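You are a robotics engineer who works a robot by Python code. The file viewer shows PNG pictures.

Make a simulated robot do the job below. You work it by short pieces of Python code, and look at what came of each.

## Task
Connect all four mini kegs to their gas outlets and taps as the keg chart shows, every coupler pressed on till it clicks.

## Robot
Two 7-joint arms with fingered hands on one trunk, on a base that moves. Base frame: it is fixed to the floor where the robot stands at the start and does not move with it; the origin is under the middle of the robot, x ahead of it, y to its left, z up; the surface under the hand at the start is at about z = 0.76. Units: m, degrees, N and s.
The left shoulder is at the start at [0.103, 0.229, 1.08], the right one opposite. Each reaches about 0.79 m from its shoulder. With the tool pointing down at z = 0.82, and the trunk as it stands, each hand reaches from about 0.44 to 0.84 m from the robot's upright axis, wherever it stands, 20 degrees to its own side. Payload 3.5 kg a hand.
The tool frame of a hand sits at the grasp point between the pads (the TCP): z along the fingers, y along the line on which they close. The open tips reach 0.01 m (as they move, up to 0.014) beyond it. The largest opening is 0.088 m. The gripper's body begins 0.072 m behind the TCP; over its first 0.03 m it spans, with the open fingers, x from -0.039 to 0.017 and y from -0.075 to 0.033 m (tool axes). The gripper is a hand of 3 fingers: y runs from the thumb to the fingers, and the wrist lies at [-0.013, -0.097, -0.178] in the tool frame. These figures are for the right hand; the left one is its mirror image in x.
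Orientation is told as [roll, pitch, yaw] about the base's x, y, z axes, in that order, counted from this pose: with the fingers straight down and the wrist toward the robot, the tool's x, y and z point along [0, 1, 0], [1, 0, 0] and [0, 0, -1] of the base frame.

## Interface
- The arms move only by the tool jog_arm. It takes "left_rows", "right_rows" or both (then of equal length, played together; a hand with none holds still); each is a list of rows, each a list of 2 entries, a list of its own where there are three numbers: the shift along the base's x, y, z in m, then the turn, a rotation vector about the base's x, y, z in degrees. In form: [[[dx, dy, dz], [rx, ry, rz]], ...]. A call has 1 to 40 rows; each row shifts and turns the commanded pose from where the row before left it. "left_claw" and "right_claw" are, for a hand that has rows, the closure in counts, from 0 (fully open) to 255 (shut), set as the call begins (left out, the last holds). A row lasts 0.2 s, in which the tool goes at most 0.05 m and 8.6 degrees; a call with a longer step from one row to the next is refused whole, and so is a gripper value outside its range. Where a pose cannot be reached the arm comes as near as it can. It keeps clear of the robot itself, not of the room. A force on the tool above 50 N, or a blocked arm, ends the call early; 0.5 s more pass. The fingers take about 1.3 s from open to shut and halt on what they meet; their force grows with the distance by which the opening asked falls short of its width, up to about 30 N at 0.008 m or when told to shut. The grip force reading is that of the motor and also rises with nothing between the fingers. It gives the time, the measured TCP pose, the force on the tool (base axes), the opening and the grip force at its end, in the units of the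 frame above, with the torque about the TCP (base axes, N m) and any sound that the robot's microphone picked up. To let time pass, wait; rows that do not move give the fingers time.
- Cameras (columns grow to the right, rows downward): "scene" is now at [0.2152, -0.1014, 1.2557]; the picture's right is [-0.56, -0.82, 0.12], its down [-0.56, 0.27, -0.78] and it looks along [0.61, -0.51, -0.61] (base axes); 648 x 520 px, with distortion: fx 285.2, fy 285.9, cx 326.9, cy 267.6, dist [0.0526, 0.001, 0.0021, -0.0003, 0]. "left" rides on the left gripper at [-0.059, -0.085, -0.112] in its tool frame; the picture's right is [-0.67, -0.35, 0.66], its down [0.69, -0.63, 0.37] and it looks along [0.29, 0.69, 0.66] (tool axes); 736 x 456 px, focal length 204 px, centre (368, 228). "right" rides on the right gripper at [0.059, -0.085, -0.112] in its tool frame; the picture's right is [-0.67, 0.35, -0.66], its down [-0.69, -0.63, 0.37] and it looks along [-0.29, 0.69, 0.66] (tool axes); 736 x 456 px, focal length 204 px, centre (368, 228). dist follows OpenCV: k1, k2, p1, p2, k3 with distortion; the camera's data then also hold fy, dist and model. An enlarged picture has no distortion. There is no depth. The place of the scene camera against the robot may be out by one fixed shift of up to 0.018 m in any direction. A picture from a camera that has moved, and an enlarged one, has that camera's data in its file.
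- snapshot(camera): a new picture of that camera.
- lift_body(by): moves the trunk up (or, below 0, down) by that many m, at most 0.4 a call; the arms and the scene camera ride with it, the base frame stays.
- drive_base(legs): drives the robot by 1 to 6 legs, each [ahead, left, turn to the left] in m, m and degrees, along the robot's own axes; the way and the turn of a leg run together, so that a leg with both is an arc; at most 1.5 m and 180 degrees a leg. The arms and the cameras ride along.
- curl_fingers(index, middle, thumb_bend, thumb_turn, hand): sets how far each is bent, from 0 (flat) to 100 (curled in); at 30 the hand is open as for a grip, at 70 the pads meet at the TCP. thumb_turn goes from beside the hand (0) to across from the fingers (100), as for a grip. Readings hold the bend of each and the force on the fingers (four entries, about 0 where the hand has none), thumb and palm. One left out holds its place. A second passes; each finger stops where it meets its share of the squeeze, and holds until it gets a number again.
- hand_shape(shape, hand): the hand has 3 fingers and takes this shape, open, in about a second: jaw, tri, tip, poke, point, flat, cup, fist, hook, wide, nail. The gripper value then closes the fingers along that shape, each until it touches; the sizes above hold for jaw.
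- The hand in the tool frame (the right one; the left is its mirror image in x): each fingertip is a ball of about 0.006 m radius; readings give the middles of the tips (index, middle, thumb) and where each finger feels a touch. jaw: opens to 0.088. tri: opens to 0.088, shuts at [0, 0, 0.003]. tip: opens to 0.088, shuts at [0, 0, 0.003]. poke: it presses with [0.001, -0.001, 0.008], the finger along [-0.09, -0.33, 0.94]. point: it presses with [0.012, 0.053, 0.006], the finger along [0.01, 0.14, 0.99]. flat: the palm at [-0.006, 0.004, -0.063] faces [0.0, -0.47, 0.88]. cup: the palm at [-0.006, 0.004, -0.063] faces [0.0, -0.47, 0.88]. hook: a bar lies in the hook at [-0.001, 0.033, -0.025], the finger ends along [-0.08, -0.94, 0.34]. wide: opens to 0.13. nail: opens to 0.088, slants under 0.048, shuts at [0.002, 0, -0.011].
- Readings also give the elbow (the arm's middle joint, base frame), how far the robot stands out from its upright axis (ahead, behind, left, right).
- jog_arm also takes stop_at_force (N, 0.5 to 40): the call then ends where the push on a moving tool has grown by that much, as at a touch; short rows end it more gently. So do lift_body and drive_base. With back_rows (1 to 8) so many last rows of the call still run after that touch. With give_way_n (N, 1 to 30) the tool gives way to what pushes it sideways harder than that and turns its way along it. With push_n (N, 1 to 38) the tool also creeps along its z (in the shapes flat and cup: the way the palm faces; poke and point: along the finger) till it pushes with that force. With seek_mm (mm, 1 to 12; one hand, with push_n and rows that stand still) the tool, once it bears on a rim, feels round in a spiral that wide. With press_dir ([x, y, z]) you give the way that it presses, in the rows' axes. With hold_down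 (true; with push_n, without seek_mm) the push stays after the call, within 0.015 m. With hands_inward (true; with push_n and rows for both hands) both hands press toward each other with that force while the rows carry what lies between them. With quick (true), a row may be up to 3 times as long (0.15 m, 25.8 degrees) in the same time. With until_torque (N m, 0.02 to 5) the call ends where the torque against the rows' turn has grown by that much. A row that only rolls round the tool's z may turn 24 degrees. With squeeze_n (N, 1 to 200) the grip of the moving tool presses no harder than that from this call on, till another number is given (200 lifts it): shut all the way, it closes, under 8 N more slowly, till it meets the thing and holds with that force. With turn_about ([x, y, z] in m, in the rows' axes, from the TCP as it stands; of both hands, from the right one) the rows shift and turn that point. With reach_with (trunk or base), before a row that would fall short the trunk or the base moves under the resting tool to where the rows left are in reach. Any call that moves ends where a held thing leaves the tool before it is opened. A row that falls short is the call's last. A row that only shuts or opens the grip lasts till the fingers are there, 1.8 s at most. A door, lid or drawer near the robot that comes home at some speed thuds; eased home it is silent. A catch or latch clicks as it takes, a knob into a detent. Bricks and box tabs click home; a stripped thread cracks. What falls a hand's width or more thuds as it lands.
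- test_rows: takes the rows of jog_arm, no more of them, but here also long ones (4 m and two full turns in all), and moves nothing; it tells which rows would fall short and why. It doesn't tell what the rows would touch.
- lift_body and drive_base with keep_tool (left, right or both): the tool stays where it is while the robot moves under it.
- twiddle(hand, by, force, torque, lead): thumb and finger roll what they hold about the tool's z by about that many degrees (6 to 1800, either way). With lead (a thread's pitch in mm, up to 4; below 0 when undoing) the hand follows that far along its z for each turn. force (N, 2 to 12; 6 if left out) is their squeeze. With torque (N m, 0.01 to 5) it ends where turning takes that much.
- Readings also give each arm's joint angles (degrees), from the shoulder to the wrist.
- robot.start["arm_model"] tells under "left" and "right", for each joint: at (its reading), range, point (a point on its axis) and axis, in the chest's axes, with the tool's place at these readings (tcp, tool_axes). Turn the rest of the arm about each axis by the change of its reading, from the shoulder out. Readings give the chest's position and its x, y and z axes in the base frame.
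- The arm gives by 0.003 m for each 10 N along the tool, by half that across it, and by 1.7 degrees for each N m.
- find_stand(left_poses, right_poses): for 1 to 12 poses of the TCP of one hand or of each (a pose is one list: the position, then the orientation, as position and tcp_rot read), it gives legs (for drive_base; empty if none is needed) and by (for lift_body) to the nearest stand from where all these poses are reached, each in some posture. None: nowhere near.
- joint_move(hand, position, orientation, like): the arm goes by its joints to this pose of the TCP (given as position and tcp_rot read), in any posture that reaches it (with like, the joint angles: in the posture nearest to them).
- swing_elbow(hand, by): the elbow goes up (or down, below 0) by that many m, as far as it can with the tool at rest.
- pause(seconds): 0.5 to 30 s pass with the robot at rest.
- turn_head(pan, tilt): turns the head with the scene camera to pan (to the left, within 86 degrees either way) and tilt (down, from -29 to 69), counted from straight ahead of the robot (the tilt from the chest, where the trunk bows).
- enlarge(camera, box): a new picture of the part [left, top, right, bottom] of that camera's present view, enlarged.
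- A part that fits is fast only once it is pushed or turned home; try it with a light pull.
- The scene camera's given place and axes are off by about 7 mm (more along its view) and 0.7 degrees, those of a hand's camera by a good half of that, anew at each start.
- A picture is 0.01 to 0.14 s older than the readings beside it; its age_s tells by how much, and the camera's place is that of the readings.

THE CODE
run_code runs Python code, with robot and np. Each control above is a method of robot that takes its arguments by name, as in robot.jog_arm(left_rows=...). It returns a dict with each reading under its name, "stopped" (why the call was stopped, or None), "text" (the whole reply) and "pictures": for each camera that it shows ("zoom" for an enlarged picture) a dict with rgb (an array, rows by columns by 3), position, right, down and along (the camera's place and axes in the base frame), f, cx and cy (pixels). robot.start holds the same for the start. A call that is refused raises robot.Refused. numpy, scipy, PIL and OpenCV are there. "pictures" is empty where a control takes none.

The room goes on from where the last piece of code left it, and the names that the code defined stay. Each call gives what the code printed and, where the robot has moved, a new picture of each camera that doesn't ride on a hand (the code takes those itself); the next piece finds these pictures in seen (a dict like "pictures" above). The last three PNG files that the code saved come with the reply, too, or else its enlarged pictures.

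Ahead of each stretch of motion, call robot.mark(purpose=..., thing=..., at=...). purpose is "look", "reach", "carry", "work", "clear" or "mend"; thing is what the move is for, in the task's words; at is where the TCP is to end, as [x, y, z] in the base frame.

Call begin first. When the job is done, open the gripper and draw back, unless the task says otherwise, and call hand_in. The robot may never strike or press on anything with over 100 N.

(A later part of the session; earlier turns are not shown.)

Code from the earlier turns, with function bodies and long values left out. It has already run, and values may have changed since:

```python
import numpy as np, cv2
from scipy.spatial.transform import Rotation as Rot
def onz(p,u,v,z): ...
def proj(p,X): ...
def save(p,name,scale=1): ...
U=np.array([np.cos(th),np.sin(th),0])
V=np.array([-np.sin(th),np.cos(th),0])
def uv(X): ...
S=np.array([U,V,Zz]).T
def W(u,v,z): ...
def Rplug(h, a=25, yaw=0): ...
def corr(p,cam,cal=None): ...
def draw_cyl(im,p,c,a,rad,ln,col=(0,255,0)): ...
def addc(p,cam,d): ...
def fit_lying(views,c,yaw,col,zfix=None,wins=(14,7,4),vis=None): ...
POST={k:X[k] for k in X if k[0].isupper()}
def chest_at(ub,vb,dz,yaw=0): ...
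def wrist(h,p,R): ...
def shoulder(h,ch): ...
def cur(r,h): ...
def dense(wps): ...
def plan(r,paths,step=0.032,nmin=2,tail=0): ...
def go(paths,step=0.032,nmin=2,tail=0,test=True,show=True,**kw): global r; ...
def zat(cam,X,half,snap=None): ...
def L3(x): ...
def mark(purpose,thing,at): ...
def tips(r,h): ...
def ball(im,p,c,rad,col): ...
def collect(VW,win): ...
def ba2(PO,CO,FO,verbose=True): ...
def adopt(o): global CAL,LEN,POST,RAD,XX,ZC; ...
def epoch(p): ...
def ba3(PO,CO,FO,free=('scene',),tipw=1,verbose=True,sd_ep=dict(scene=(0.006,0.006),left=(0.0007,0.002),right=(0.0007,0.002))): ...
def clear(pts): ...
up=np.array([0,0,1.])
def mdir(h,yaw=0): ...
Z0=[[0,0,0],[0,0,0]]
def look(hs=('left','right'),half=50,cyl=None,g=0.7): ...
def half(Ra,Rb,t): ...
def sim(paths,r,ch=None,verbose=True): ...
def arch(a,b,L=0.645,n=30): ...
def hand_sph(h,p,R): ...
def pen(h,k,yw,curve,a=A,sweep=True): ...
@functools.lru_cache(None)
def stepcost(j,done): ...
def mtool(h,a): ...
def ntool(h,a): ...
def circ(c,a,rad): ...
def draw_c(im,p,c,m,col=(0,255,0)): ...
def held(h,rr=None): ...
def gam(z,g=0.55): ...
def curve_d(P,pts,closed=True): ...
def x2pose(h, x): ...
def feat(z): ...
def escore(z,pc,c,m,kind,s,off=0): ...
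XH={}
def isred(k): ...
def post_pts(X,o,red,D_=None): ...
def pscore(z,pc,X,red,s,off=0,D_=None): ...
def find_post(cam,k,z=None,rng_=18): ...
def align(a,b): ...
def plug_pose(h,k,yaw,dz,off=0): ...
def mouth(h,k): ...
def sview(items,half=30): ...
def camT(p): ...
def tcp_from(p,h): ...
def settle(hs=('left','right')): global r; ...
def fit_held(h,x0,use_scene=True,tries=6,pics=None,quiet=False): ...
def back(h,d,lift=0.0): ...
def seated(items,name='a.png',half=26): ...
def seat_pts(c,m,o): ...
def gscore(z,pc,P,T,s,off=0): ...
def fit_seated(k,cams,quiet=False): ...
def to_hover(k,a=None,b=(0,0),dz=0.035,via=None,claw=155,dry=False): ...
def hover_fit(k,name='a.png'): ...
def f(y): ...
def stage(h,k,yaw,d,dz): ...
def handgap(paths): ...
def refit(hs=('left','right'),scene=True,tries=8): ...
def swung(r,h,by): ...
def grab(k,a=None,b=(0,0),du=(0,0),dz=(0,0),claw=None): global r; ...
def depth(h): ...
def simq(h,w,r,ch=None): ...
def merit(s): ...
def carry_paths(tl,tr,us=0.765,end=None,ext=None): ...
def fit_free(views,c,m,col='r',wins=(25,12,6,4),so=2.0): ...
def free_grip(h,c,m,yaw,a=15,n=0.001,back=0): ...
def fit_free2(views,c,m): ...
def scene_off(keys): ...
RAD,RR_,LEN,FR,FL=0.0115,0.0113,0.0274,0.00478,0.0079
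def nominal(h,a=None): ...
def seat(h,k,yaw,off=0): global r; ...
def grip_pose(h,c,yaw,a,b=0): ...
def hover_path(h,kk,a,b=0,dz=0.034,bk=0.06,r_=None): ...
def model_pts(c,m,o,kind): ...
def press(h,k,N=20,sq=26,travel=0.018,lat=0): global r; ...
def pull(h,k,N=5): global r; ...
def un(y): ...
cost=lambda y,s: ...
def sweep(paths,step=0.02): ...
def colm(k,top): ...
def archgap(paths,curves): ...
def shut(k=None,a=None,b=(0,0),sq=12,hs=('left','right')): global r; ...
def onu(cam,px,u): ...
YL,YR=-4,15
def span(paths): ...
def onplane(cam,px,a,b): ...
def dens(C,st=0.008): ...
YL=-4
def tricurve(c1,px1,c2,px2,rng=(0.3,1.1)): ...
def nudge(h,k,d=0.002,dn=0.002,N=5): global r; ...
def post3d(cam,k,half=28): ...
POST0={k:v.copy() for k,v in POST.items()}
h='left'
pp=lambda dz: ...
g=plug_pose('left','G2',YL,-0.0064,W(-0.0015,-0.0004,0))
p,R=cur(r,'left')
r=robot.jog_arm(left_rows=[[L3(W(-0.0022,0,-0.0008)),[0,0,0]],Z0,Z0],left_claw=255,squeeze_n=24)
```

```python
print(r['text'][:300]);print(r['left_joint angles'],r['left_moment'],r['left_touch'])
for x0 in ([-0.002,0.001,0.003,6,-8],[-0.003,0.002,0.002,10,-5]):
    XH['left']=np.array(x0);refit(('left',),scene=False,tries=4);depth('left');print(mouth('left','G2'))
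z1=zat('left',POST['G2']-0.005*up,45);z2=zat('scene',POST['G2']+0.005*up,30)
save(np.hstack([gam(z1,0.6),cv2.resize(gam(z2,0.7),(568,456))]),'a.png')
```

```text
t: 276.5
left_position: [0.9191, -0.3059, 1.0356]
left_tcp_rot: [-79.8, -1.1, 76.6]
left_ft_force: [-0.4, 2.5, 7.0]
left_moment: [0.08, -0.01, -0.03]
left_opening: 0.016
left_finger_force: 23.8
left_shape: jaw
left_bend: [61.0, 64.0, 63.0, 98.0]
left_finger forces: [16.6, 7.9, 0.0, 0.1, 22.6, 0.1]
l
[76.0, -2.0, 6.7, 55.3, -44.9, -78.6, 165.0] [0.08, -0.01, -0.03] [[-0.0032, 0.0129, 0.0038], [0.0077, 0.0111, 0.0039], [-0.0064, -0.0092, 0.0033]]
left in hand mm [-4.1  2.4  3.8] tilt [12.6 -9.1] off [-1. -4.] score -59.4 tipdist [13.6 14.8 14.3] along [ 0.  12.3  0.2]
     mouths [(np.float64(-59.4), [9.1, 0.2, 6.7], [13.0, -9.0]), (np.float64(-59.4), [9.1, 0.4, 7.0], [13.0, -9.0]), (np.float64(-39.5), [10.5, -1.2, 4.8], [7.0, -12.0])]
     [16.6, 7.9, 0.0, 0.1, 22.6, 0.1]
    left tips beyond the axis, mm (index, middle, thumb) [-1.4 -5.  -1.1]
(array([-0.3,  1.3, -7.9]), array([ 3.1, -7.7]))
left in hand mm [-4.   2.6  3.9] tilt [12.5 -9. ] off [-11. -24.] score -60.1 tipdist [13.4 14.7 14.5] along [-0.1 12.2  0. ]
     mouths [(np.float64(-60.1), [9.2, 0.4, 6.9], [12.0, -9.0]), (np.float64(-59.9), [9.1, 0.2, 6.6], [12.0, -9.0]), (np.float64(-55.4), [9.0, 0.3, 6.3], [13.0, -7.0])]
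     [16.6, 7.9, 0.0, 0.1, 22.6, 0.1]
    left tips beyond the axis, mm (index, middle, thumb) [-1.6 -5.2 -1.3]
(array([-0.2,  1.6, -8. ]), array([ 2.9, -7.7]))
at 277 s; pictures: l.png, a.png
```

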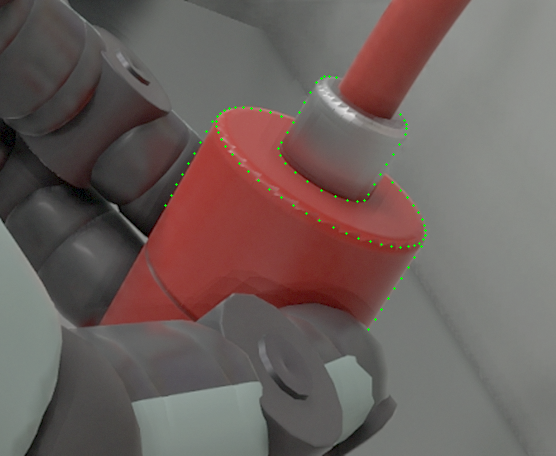

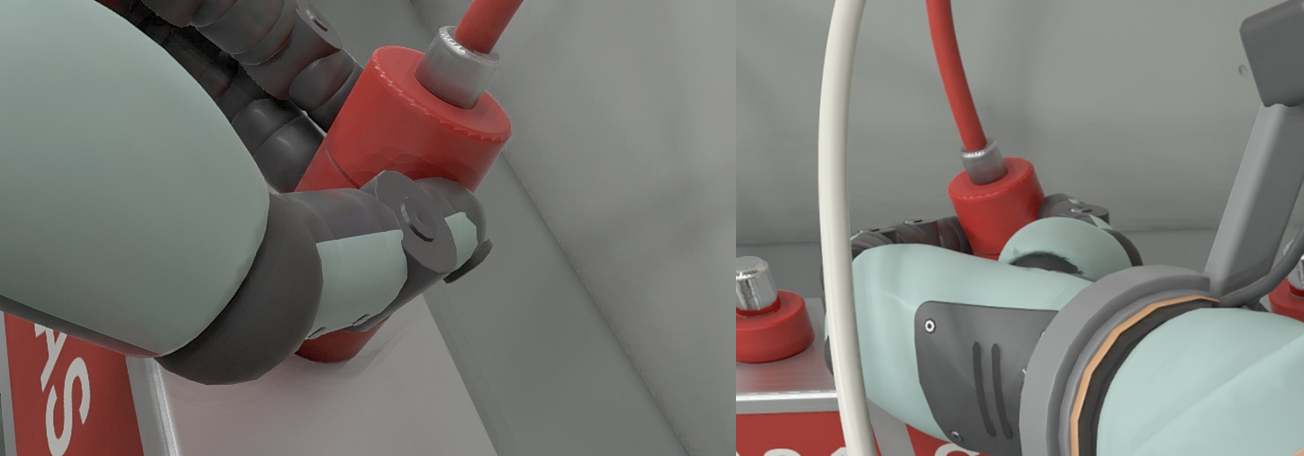

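```python
R=Rot.from_rotvec(np.radians(5)*U).as_matrix()@Rplug('left',11,YL);g=(W(0.9728,-0.0192,1.0458),R)
mark('mend','red coupler on GAS 2',g[0])
rows=plan(r,{h:[g]},step=0.005,nmin=3)['left_rows'];p,_=cur(r,h)
r=robot.jog_arm(left_rows=[[[0,0,0.003],[0,0,0]],Z0]+rows+[Z0],left_claw=165);settle([h])
print(r['t'],r['stopped'],(S.T@r['left_ft_force']).round(1),r['left_fingertips'],r['left_opening'],'err',(S.T@(cur(r,h)[0]-g[0])*1000).round(1))
XH['left']=np.array([0.005,0.0,0.001,15,-5]);refit(('left',),scene=False,tries=3);depth('left');print(mouth('left','G2'))
```

```text
279.5 None [ 0.2 -0.4  0. ] [[-0.0052, 0.0214, 0.0029], [0.0097, 0.021, 0.0033], [-0.0012, -0.0224, 0.0018]] 0.0314 err [ 0.9 -3.3  1.7]
left in hand mm [ 5.7  0.8 -1.2] tilt [11.7 -6.4] off [6. 5.] score -51.5 tipdist [20.4 20.9 24.1] along [-12.1   2.5  -3.5]
     mouths [(np.float64(-51.5), [19.1, -0.7, 1.5], [12.0, -6.0]), (np.float64(-51.1), [18.9, -1.0, 1.2], [12.0, -7.0]), (np.float64(-49.7), [18.6, -1.6, 2.2], [14.0, -7.0])]
     [0.0, 0.0, 0.0, 0.0, 0.0, 0.0]
    left tips beyond the axis, mm (index, middle, thumb) [6.2 3.6 4.3]
(array([-2.9, -1.8, -4.6]), array([ 0. , -1.6]))
at 279 s; pictures: scene, l.png
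```

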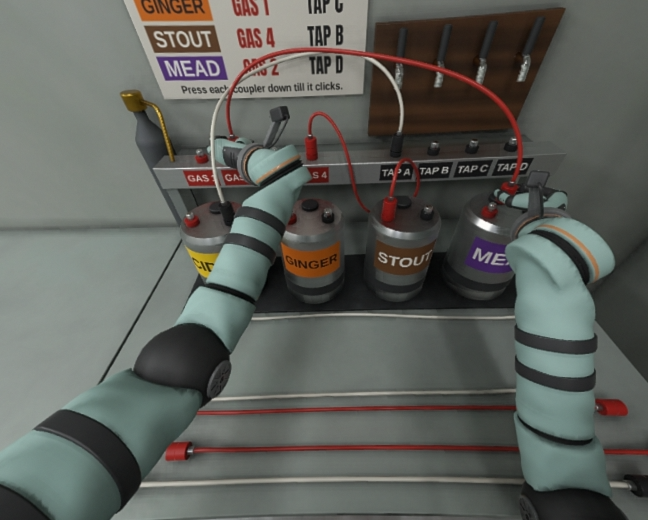

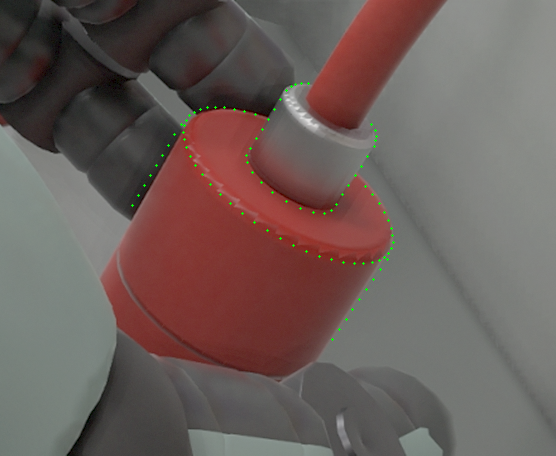

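```python
mark('work','red coupler onto GAS 2',cur(r,'left')[0]-0.008*up)
r=robot.jog_arm(left_rows=[[L3(W(-0.0016,0.0026,-0.0019)),[0,0,0]],Z0,Z0,Z0],left_claw=255,squeeze_n=30);print(r['t'],r.get('heard'),r['left_finger forces'],r['left_fingertips'],(S.T@r['left_ft_force']).round(1),r['left_opening'])
if r['left_opening']>0.0128:
    r=robot.jog_arm(left_rows=[[L3(W(0.0007,-0.0013,-0.009)),[0,0,0]]]*2+[[[0,0,-0.007],[0,0,0]]]);hd=r.get('heard');settle([h])
    print(r['t'],r['stopped'],'HEARD',hd,r['left_finger forces'],r['left_fingertips'],(S.T@r['left_ft_force']).round(1),uv(cur(r,h)[0]))
XH['left']=np.array([0.002,0.0,0.001,12,-7]);refit(('left',),scene=False,tries=4);depth('left');print(mouth('left','G2'))
```

```text
280.8 None [18.6, 9.9, 0.1, 0.1, 27.9, 0.1] [[-0.003, 0.0141, 0.0034], [0.0101, 0.0139, 0.0031], [-0.0001, -0.0151, 0.0014]] [ 2.2  0.3 -0.5] 0.0158
282.0 None HEARD None [19.3, 8.8, 0.1, 0.1, 26.8, 0.0] [[-0.0058, 0.015, 0.0041], [0.0099, 0.0129, 0.0037], [-0.0068, -0.0125, 0.0025]] [ 5.4  3.6 24. ] [ 0.9721 -0.0191  1.0372]
left in hand mm [-1.2  0.   1.7] tilt [21.5 -7.3] off [-1.  0.] score -27.9 tipdist [15.  14.4 13.3] along [-5.3  9.3 -3.3]
     mouths [(np.float64(-27.9), [11.5, -1.7, 6.7], [21.0, -7.0]), (np.float64(-26.6), [15.6, -3.6, 7.1], [18.0, -12.0]), (np.float64(-25.2), [16.7, -4.4, 5.9], [14.0, -14.0])]
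     [19.3, 8.8, 0.1, 0.1, 26.8, 0.0]
    left tips beyond the axis, mm (index, middle, thumb) [ 3.9 -2.1  2.8]
(array([ 2.5,  0.5, -8.6]), array([11.4, -1.8]))
at 282 s; pictures: scene, l.png
```

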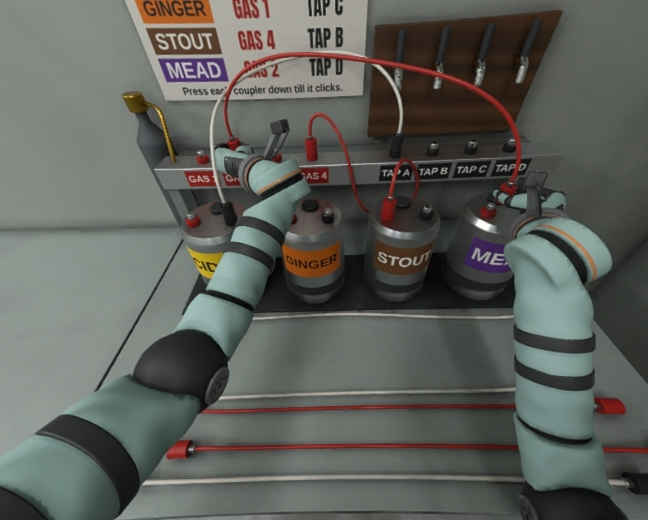

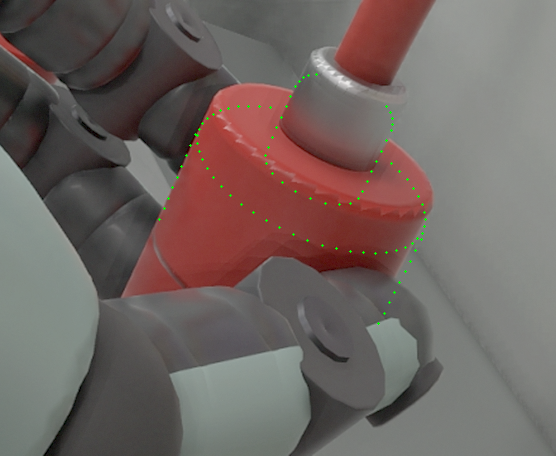

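```python
XH['left']=np.array([-0.003,0.001,0.001,13,-12]);refit(('left',),scene=False,tries=4);depth('left');print(mouth('left','G2'))
o=find_post('scene','G1');e=o['e'];print((S.T@e*1000).round(1))
v=[]
for k in('G2','G4'):
    z=zat('scene',POST0[k]+0.008*up,22);pc=corr(z,'scene');im=gam(z,0.7)
    for dz,col in((-0.0115,(0,255,0)),(-0.005,(0,128,255))):
        c=POST0[k]+e+(dz+LEN)*up
        for t in np.arange(0,6.28,0.2):
            for rad,hh in((RAD,0),(0.005,0.008)):
                a=proj(pc,np.array([c+hh*up+rad*(np.cos(t)*U+np.sin(t)*V)]))[0];cv2.circle(im,tuple(np.round(a).astype(int)),1,col,-1)
    v.append(im)
save(np.hstack(v),'a.png')
```

```text
left in hand mm [-3.2  1.   1. ] tilt [ 16.2 -11.5] off [1. 7.] score -60.1 tipdist [13.9 14.3 14.1] along [-4.3 10.8 -0.2]
     mouths [(np.float64(-60.1), [9.7, -1.7, 4.7], [16.0, -11.0]), (np.float64(-60.0), [9.7, -1.6, 4.7], [16.0, -11.0]), (np.float64(-59.5), [9.7, -2.3, 4.2], [16.0, -12.0])]
     [19.3, 8.8, 0.1, 0.1, 26.8, 0.0]
    left tips beyond the axis, mm (index, middle, thumb) [ 3.6 -1.   2.4]
(array([ 0.9,  0.3, -6.5]), array([ 6.4, -6.3]))
[-0.4  0.9 -0. ]
Traceback (most recent call last):
  File "code147", line 11, in <module>
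    a=proj(pc,np.array([c+hh*up+rad*(np.cos(t)*U+np.sin(t)*V)]))[0];cv2.circle(im,tuple(np.round(a).astype(int)),1,col,-1)
                                                                                  ~~~~~^^^^^^^^^^^^^^^^^^^^^^^^^
TypeError: 'numpy.int64' object is not iterable
at 282 s; pictures: l.png
```

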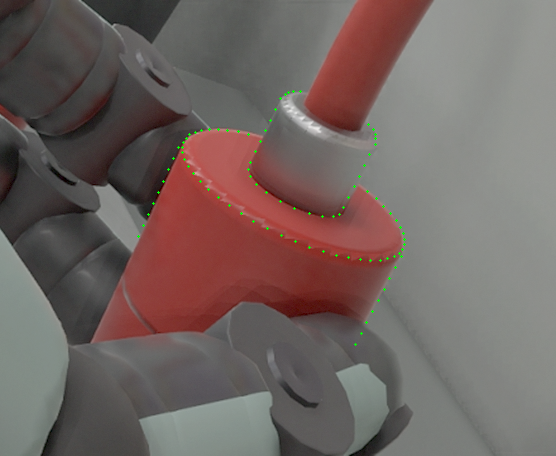

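```python
v=[]
for k in('G2','G4'):
    z=zat('scene',POST0[k]+0.008*up,22);pc=corr(z,'scene');im=gam(z,0.7)
    for dz,col in((-0.0115,(0,255,0)),(-0.005,(0,128,255))):
        c=POST0[k]+e+(dz+LEN)*up
        for rad,hh in((RAD,0),(0.005,0.008)):
            for a in proj(pc,np.array([c+hh*up+rad*(np.cos(t)*U+np.sin(t)*V) for t in np.arange(0,6.28,0.2)])): cv2.circle(im,tuple(np.round(a).astype(int)),1,col,-1)
    v.append(im)
save(np.hstack(v),'a.png');print(r['left_moment'],r['t'])
```

```text
[0.2, -0.04, -0.02] 282.0
at 282 s; pictures: a.png
```

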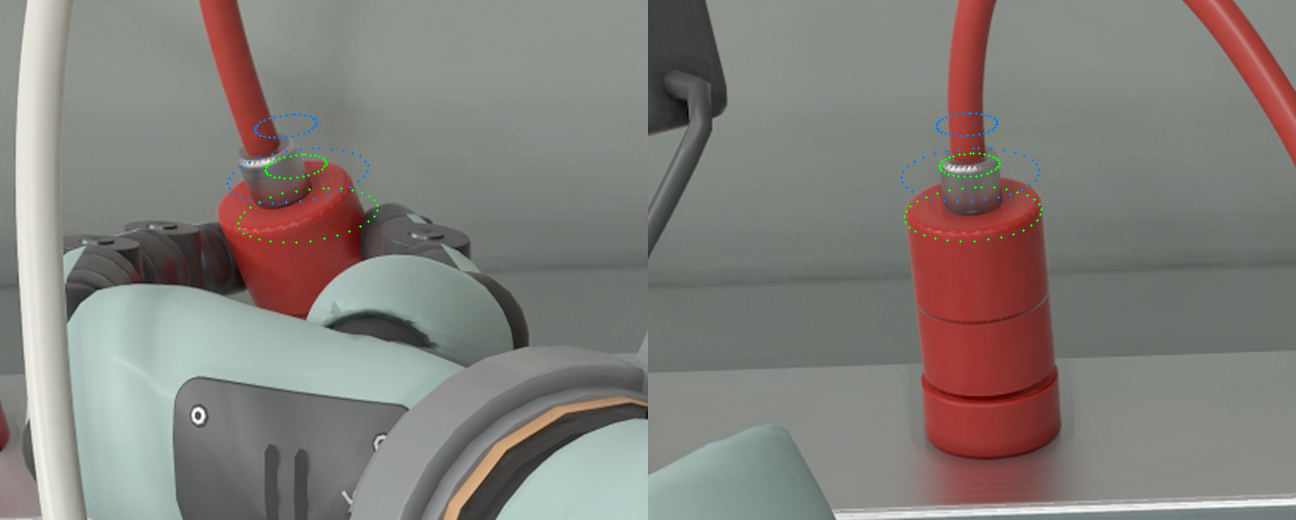

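```python
def ft(h): return 'F',(S.T@r[h+'_ft_force']).round(1),'M',(S.T@r[h+'_moment']).round(2)
rows=[[L3(W(0.0006,-0.0014,-0.0004)),L3(W(2.6,1.3,0))]]*4
r=robot.jog_arm(left_rows=rows);hd=r.get('heard');settle([h])
print(r['t'],r['stopped'],'HEARD',hd,r['left_finger forces'],r['left_fingertips'],ft(h),uv(cur(r,h)[0]))
refit(('left',),scene=False,tries=4);depth('left');print(mouth('left','G2'))
```

```text
283.6 None HEARD None [22.1, 12.5, 0.1, 0.0, 27.6, 0.0] [[-0.004, 0.0195, 0.0039], [0.0108, 0.0152, 0.0027], [-0.0106, -0.0066, -0.0002]] ('F', array([-0.6, 10.5, 22.2]), 'M', array([0.23, 0.02, 0.04])) [ 0.973  -0.0225  1.0321]
left in hand mm [-0.7  4.4  0.4] tilt [-11.9 -12. ] off [ -6. -14.] score -26.8 tipdist [14.2 13.6 13. ] along [-7.   8.3 -7.1]
     mouths [(np.float64(-26.8), [12.4, 1.6, -2.4], [-12.0, -12.0]), (np.float64(-24.3), [13.5, -0.6, -0.0], [-7.0, -18.0]), (np.float64(-22.9), [13.5, -0.4, 0.2], [-6.0, -18.0])]
     [22.1, 12.5, 0.1, 0.0, 27.6, 0.0]
    left tips beyond the axis, mm (index, middle, thumb) [ 2.7  4.6 -2.5]
(array([ -6.9,   1.7, -11.6]), array([-25.3,   0.5]))
at 284 s; pictures: scene, l.png
```

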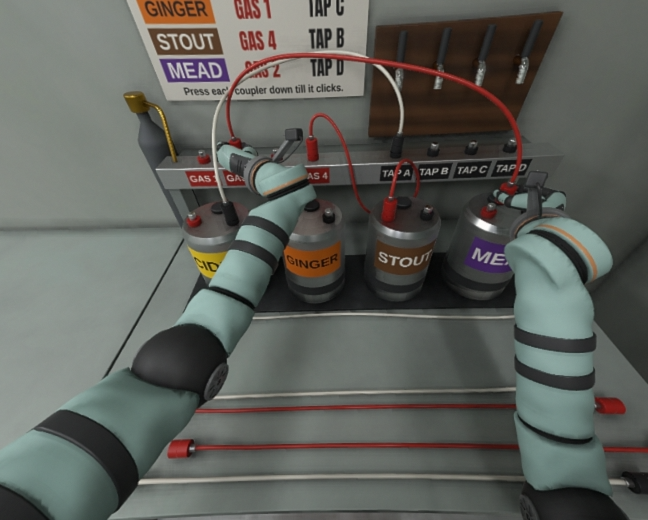

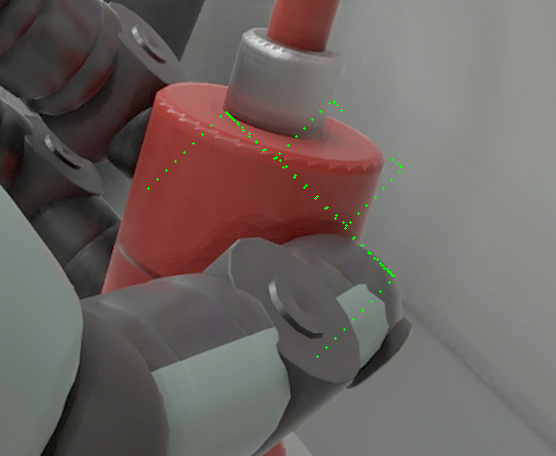

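```python
R=Rplug('left',12,YL);g=(POST['G2']+W(-0.0045,0.0005,-0.0068+LEN+0.0095),R);print(uv(g[0]))
mark('mend','red coupler on GAS 2',g[0])
r=robot.jog_arm(left_rows=[[L3(W(-0.0012,0.0025,0.009)),[0,0,0]]]*2+[Z0],left_claw=160,squeeze_n=12);hd=r.get('heard');settle([h]);print(r['t'],hd,uv(cur(r,h)[0]),ft(h))
go({h:[g]},step=0.007,nmin=3,tail=1,show=False,test=False);settle([h])
print(r['t'],r['stopped'],r.get('heard'),ft(h),r['left_fingertips'],r['left_bend'],'err',(S.T@(cur(r,h)[0]-g[0])*1000).round(1))
z1=zat('left',POST['G2']+0.012*up,45);z2=zat('scene',POST['G2']+0.005*up,30)
save(np.hstack([gam(z1,0.6),cv2.resize(gam(z2,0.7),(568,456))]),'a.png')
```

```text
[ 0.9696 -0.0195  1.0633]
285.2 None [ 0.9765 -0.0216  1.0353] ('F', array([-0.1, -0.3, -0.4]), 'M', array([ 0.03, -0.01,  0.  ]))
289.2 None None ('F', array([-1. , -0.4,  0.7]), 'M', array([ 0.03, -0.01,  0.02])) [[-0.0049, 0.023, 0.0047], [0.0087, 0.0228, 0.0034], [0.0, -0.0233, 0.0022]] [55.0, 55.0, 54.0, 100.0] err [-2.3  0.9  4. ]
at 289 s; pictures: scene, a.png
```

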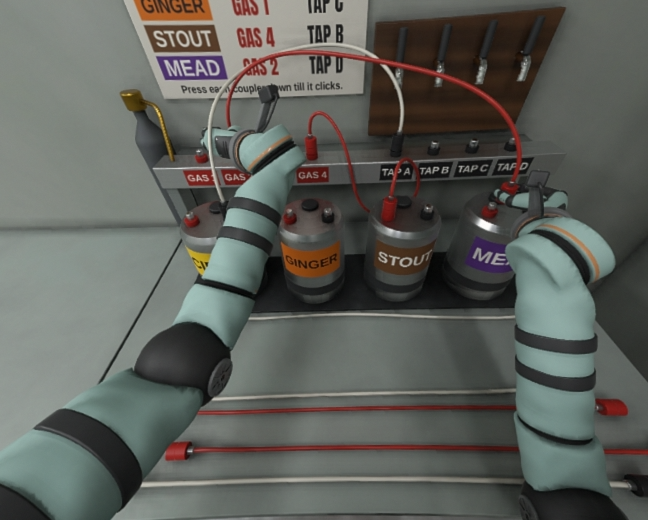

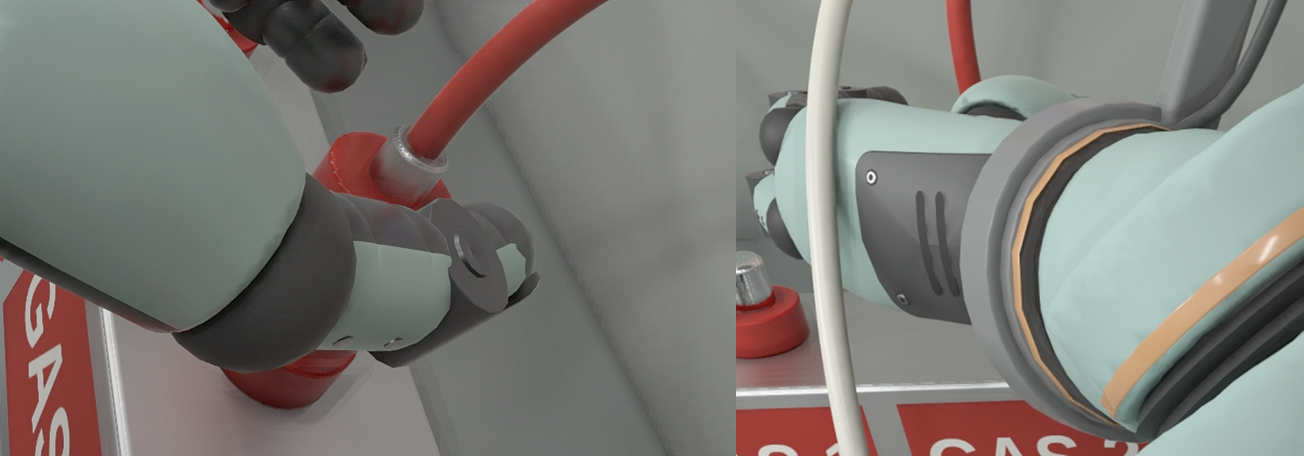

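```python
pc=corr(z1,'left');print(FL,FR)
for d in(-0.005,-0.0068,-0.009,-0.012):
    X=onz(pc,421,146,POST['G2'][2]+d+LEN+FL);print(d,(S.T@(X-POST['G2'])*1000).round(1))
print([(S.T@(t-POST['G2'])*1000).round(1) for t in tips(r,'left')])
z=zat('left',POST['G2']+0.0*up,32);im=gam(z,0.55);pc=corr(z,'left')
for a in proj(pc,post_pts(POST['G2'],pc['position'],True)[0]): cv2.circle(im,tuple(np.round(a).astype(int)),1,(0,255,0),-1)
save(im,'a.png')
```

```text
0.0079 0.00478
-0.005 [-2.1  1.3 30.3]
-0.0068 [ 0.1  3.3 28.5]
-0.009 [ 2.6  5.7 26.3]
-0.012 [ 6.2  9.1 23.3]
[array([-2.7, 24.7, 38. ]), array([-6.8, 24.2, 25. ]), array([ -3.2, -21.8,  33.6])]
at 289 s; pictures: a.png
```

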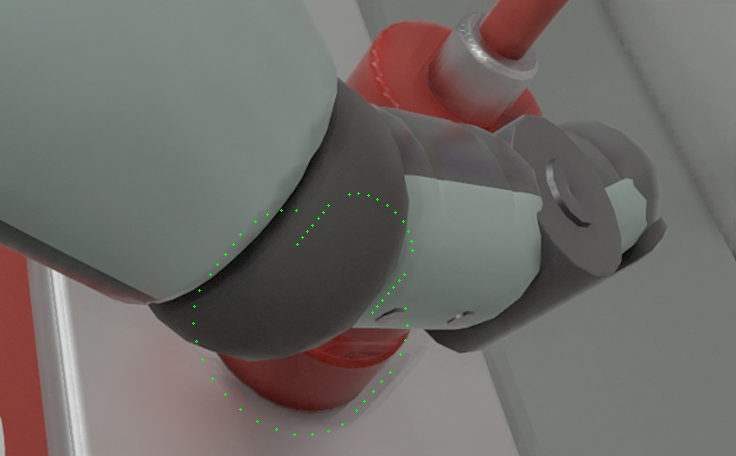

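```python
POST['G2']=POST0['G2']+W(-0.0027,0.0004,0.0035)
mark('work','red coupler onto GAS 2',cur(r,'left')[0]-0.015*up)
r=robot.jog_arm(left_rows=[[L3(W(0.0013,0.0,-0.003)),[0,0,0]]])
r=robot.curl_fingers(hand='left',index=67,thumb_bend=67);settle([h])
print(r['t'],ft(h),r['left_finger forces'],r['left_fingertips'],r['left_bend'],r.get('left_touch'))
print([(S.T@(t-POST['G2'])*1000).round(1) for t in tips(r,'left')])
z1=zat('left',POST['G2']+0.018*up,45);save(gam(z1,0.6),'a.png')
```

```text
291.4 ('F', array([-0.2,  0.8,  0.5]), 'M', array([ 0.  , -0.01,  0.  ])) [0.1, 0.0, 0.0, 0.0, 0.1, 0.0] [[-0.0045, 0.01, 0.0039], [0.0087, 0.0228, 0.0034], [-0.0008, -0.0102, 0.0023]] [66.0, 55.0, 67.0, 100.0] None
[array([-1.1,  8.2, 31.5]), array([-5.1, 20.7, 18.7]), array([ -2. , -12.1,  28.3])]
at 291 s; pictures: scene, a.png
```

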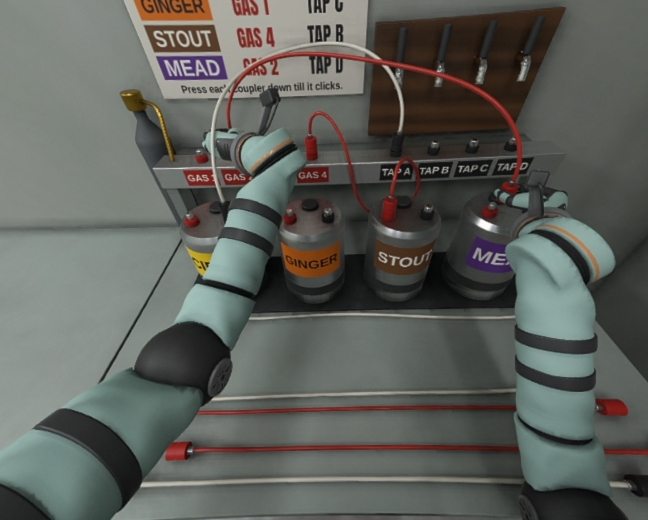

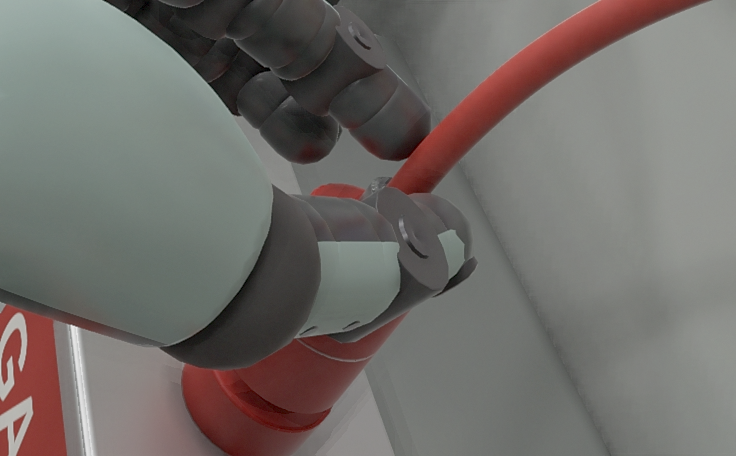

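```python
z=zat('left',POST['G2']-0.010*up,24);before=gam(z,0.55)
r=robot.jog_arm(left_rows=[[[0,0,-0.004],[0,0,0]]]*9+[Z0],stop_at_force=22);hd=r.get('heard');settle([h])
print(r['t'],r['stopped'],'HEARD',hd,ft(h),r['left_finger forces'],r['left_fingertips'],r['left_bend'],r.get('left_touch'))
print([(S.T@(t-POST['G2'])*1000).round(1) for t in tips(r,'left')])
z1=zat('left',POST['G2']+0.008*up,45);save(np.hstack([before,gam(z1,0.6)]),'a.png')
```

```text
293.8 stopped in row 10 (left hand): the force on the tool changed by as much as was asked; the commanded pose now lies on the row's line, as far along as the tool got HEARD snap ('F', array([-0.3, -1.1,  6.4]), 'M', array([-0.02,  0.  , -0.02])) [0.5, 0.0, 0.0, 0.1, 6.3, 0.0] [[-0.0051, 0.0115, 0.0041], [0.0087, 0.0228, 0.0034], [-0.0053, -0.0112, 0.0046]] [63.0, 55.0, 69.0, 99.0] [[-0.0014, 0.0093, 0.0061], None, [-0.001, -0.01, 0.0045]]
[array([-1.6, 10.9, 16. ]), array([-5.3, 21.8,  2.4]), array([  0.4, -11.7,  16.4])]
at 294 s; pictures: scene, a.png
```

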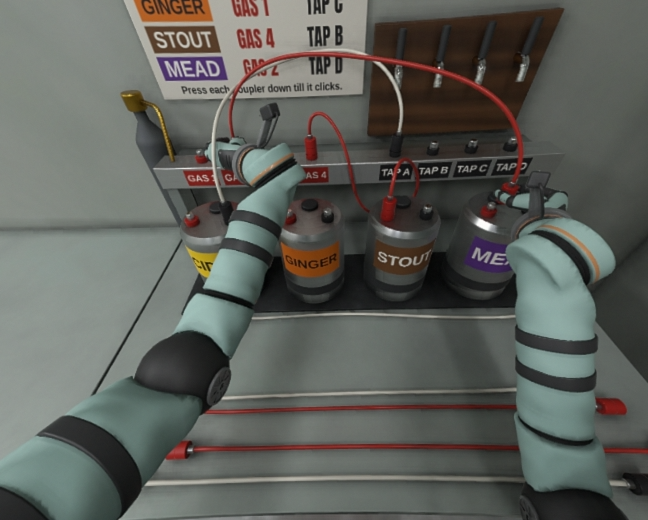

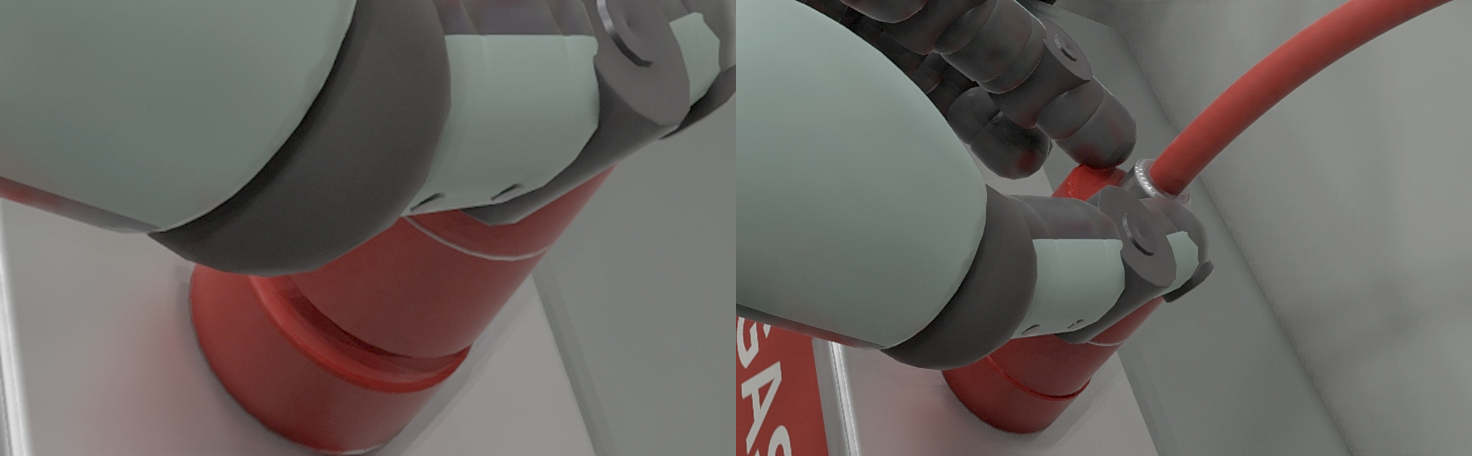

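```python
settle(['right']);refit(('right',),scene=False,tries=4);depth('right');print(mouth('right','Mr'),r['right_fingertips'])
def post_view(cam,k,half=30,e=0):
    z=zat(cam,POST[k]-0.008*up,half);im=gam(z,0.55);pc=corr(z,cam)
    for a in proj(pc,post_pts(POST[k]+e,pc['position'],isred(k))[0]): cv2.circle(im,tuple(np.round(a).astype(int)),1,(0,255,0),-1)
    return im
o=find_post('scene','Mr');print('scene Mr',(S.T@o['e']*1000).round(1),o['score'])
z=zat('scene',POST['Mr']+0.008*up,24);im=gam(z,0.6);pc=corr(z,'scene');draw_cyl(im,pc,*held('right'),RAD,LEN)
for a in proj(pc,post_pts(POST['Mr'],pc['position'],True)[0]): cv2.circle(im,tuple(np.round(a).astype(int)),1,(0,255,0),-1)
save(np.hstack([post_view('right','Mr'),cv2.resize(im,(568,456))]),'a.png')
```

```text
right in hand mm [-1.2 -2.8 -1.1] tilt [13.6  1.3] off [8. 0.] score -60.9 tipdist [15.2 15.6 15.3] along [-5.6  7.9 -1.9]
     mouths [(np.float64(-60.9), [-14.5, -2.4, 2.1], [14.0, 1.0]), (np.float64(-60.6), [-14.5, -2.5, 2.3], [14.0, 1.0]), (np.float64(-60.5), [-14.5, -2.5, 2.3], [14.0, 1.0])]
     [8.7, 3.6, 0.0, 0.0, 12.3, 0.0]
    right tips beyond the axis, mm (index, middle, thumb) [6.5 2.2 5.2]
(array([ -7.6, -12.4,  10.9]), array([0.3, 0.9])) [[0.0061, 0.0109, 0.0038], [-0.008, 0.0129, 0.0028], [0.0015, -0.0172, 0.0036]]
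scene Mr [ 0.2 -0.5  0.7] 42.580911679893376
at 294 s; pictures: r.png, a.png
```

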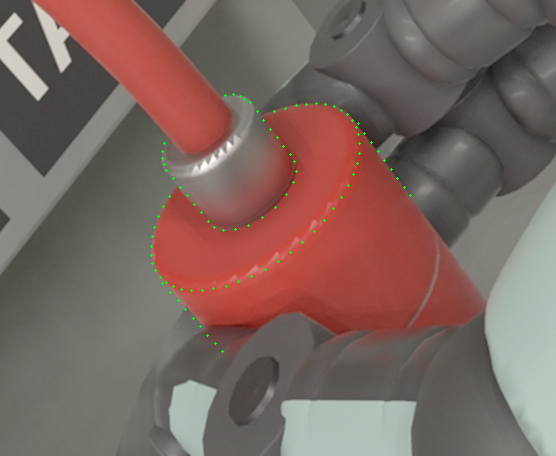

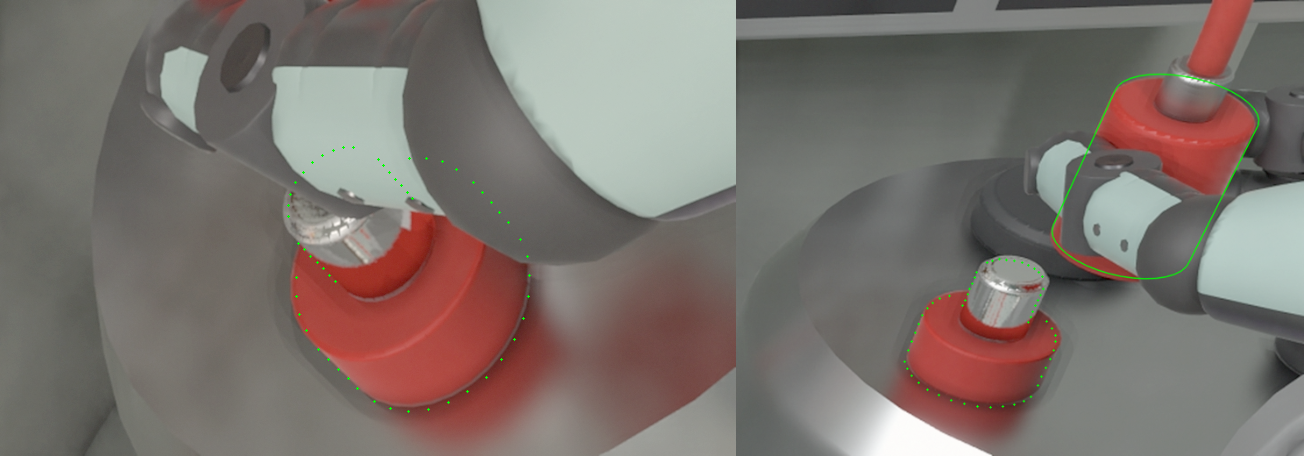

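```python
pL,RL=cur(r,'left')
wl=[(pL+W(-0.012,-0.001,0.005),RL),(W(0.925,-0.045,1.056),RL),(W(0.85,-0.09,1.055),Rplug('left',12,2)),(W(0.76,-0.08,1.04),Rplug('left',20,12))]
paths=dict(left=wl,right=[plug_pose('right','Mr',YR,0.005)])
sim(paths,r)
mark('clear','red coupler on GAS 2',wl[-1][0])
r=robot.jog_arm(left_rows=[[[0,0,0.003],[0,0,0]]],left_claw=150);settle()
go(paths,tail=1,test=False);settle()
refit(('right',),scene=False,tries=3);depth('right');print(mouth('right','Mr'))
im=fit_seated('G2',['scene','left'])
save(im,'a.png')
```

```text
left 9 maxerr 0.0001 min table 0.094 min rack 0.628 qend [ 46. -21.  -8. 120. -28. -99. 126.] q6 min -99.0
right 9 maxerr 0.0001 min table 0.065 min rack 0.295 qend [ 42.   9.   9. 112.  -0. -79. 124.] q6 min -80.0
every row is in reach
left fingertips at the last pose, as now bent (base frame): [[0.713, -0.293, 1.039], [0.714, -0.281, 1.026], [0.701, -0.313, 1.039]]
right fingertips at the last pose, as now bent (base frame): [[0.662, -0.73, 1.001], [0.657, -0.732, 0.986], [0.661, -0.702, 0.997]]
t 298.5 stopped None base [0.1016, -0.2237, -17.3] chest [0.1498, -0.2567, 1.0917]
  left uvz [ 0.7629 -0.0809  1.0405] rot [-69.9, -0.2, 60.7] F [0.2, 0.0, 0.4] open 0.0381 gf 0.0 elb [0.449 0.009 0.861] q [51.0, -0.3, -19.4, 118.6, -4.0, -123.2, 152.2]
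  right uvz [ 0.8411 -0.493   0.9965] rot [76.8, 1.4, -92.4] F [0.3, 0.1, -1.3] open 0.0143 gf 11.7 elb [ 0.423 -0.453  0.836] q [41.5, 10.4, 8.1, 111.6, -0.8, -77.9, 126.0]
   err left [ 2.9 -0.9  0.5] 0.2
   err right [ 0.6 -1.6 -1. ] 0.4
   out [0.693, 0.258, 0.29, 0.362] {}
right in hand mm [-1.3 -2.5 -1. ] tilt [13.1  1.5] off [-0. -2.] score -61.0 tipdist [15.  15.4 15.5] along [-5.8  7.8 -2.1]
     mouths [(np.float64(-61.0), [-14.7, -2.1, 2.2], [13.0, 2.0]), (np.float64(-60.9), [-14.6, -2.3, 2.0], [13.0, 2.0]), (np.float64(-60.4), [-14.5, -2.5, 2.2], [14.0, 1.0])]
     [8.6, 3.5, 0.0, 0.0, 12.4, 0.1]
    right tips beyond the axis, mm (index, middle, thumb) [6.3 2.1 5.1]
(array([ 0.6, -0.4,  4. ]), array([-0.1, -0.1]))
G2 mouth mm [  0.2   0.6 -12.1] top leans (u,v) deg [-1.  -1.3] offs [array([ 5., 11.]), array([-7., 11.])]
at 298 s; pictures: scene, r.png, a.png
```

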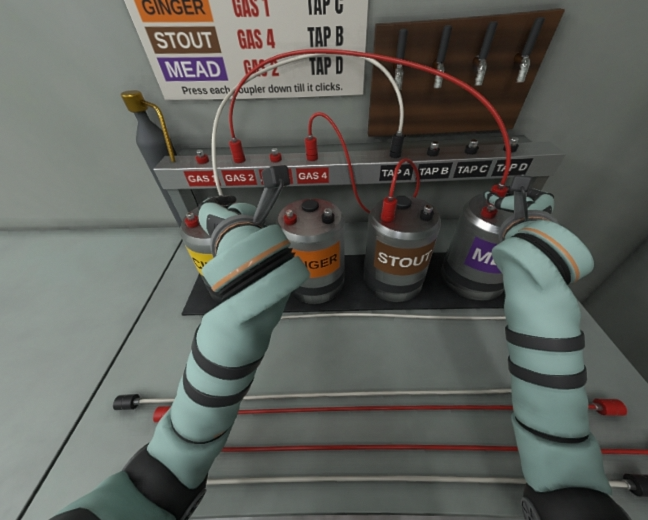

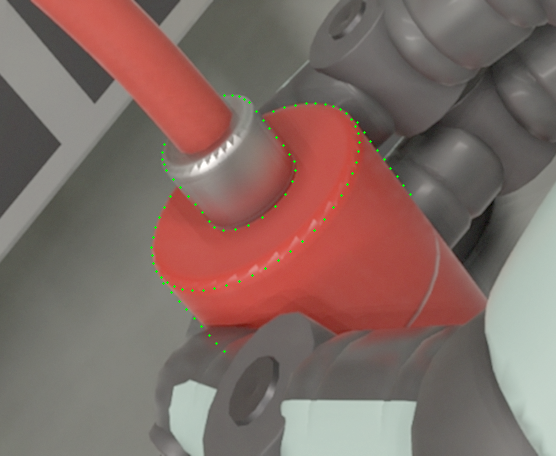

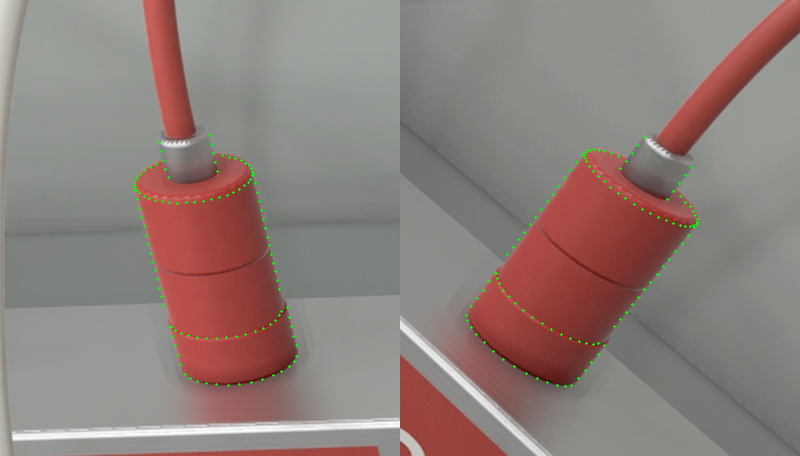

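```python
def seat2(h,k,N=4,dn=0.010,off=0):
    global r
    e=-mouth(h,k)[0]/1000+off;z=-e[2]
    rows=[[L3(W(e[0],e[1],min(0,0.0025-z))),[0,0,0]]]+[[[0,0,-(dn+0.0025)/4],[0,0,0]]]*4+[Z0]
    r=robot.jog_arm(**{h+'_rows':rows},stop_at_force=N);hd=r.get('heard');settle([h])
    print('seat',k,r['t'],r['stopped'] and r['stopped'][:20],hd,ft(h),r[h+'_finger forces'],'mouth',mouth(h,k));return mouth(h,k)[0][2]
mark('work','red coupler onto the MEAD gas post',plug_pose('right','Mr',YR,-0.011)[0])
z=seat2('right','Mr')
refit(('right',),scene=False,tries=3);depth('right');print(mouth('right','Mr'))
```

```text
seat Mr 300.0 stopped in row 5 (ri None ('F', array([-0.3,  0.7, -1.7]), 'M', array([ 0.03, -0.01, -0.01])) [8.3, 2.7, 0.1, 0.0, 12.7, 0.1] mouth (array([ 0.2,  0. , -2.5]), array([-0.2, -0.1]))
right in hand mm [-1.2 -2.6 -0.5] tilt [11.6 -1.1] off [10. -4.] score -59.2 tipdist [14.5 15.2 15.2] along [-6.5  8.2 -1.9]
     mouths [(np.float64(-59.2), [-14.6, -2.8, 2.2], [12.0, -1.0]), (np.float64(-59.0), [-14.5, -2.7, 2.0], [12.0, -1.0]), (np.float64(-58.9), [-14.6, -2.6, 2.2], [12.0, -1.0])]
     [8.3, 2.7, 0.1, 0.0, 12.7, 0.1]
    right tips beyond the axis, mm (index, middle, thumb) [5.7 2.  3.8]
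(array([ 0.1,  0.7, -2.4]), array([-2.4,  2. ]))
at 300 s; pictures: scene, r.png
```

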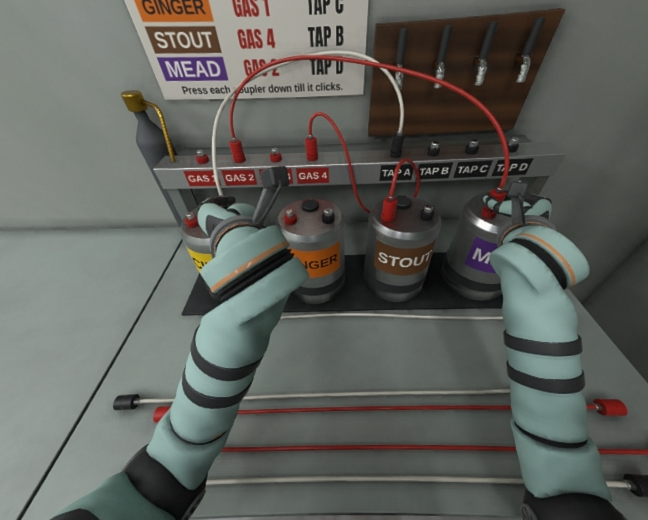

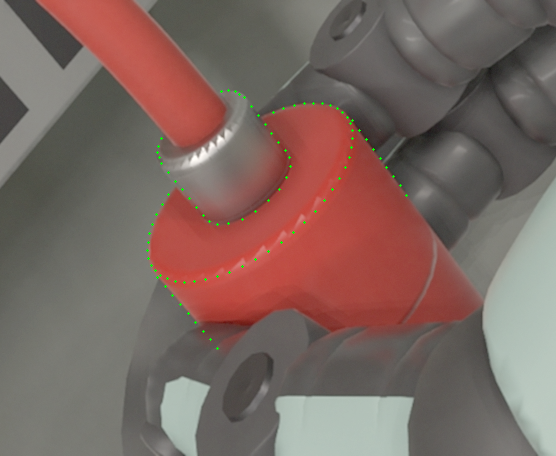

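```python
h='right'
hd=press(h,'Mr',N=20,sq=24,travel=0.024);print(r['t'],ft(h),r[h+'_fingertips'])
if hd: pull(h,'Mr')
refit((h,),scene=False,tries=3);depth(h);print(mouth(h,'Mr'))
z=zat('scene',POST['Mr']+0.0*up,24);save(np.hstack([post_view('right','Mr'),cv2.resize(gam(z,0.6),(568,456))]),'a.png')
```

```text
press Mr stopped in row 9 (right hand): the force on the tool changed HEARD snap F [3.7, 2.1, 6.3] [16.1, 8.2, 0.0, 0.0, 25.9, 0.0] 0.0112
  mouth (array([  0. ,   1.4, -11.1]), array([-2. ,  1.9]))
302.4 ('F', array([2.9, 3.1, 6.3]), 'M', array([-0.07, -0.02,  0.  ])) [[0.0061, 0.0109, 0.0038], [-0.0081, 0.0121, 0.0032], [0.0025, -0.0161, 0.0025]]
pull: None [1.2, 2.9, -9.7] rose mm 3.4 heard None
  mouth (array([ 0.4,  1.3, -6.9]), array([-2.9,  2. ]))
right in hand mm [-3.2 -2.6 -2.3] tilt [16.3  2. ] off [ 26. -21.] score -62.1 tipdist [14.9 15.  13.9] along [-5.5  6.8 -3.3]
     mouths [(np.float64(-62.1), [-16.3, -2.1, 1.5], [16.0, 2.0]), (np.float64(-45.0), [-14.9, -1.3, 2.2], [18.0, 4.0]), (np.float64(-11.2), [-14.0, -1.6, 0.7], [6.0, 4.0])]
     [13.9, 7.3, 0.0, 0.0, 24.1, 0.0]
    right tips beyond the axis, mm (index, middle, thumb) [8.1 3.9 4. ]
(array([-0.6,  0.4, -8.4]), array([2.4, 0.2]))
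at 304 s; pictures: scene, r.png, a.png
```

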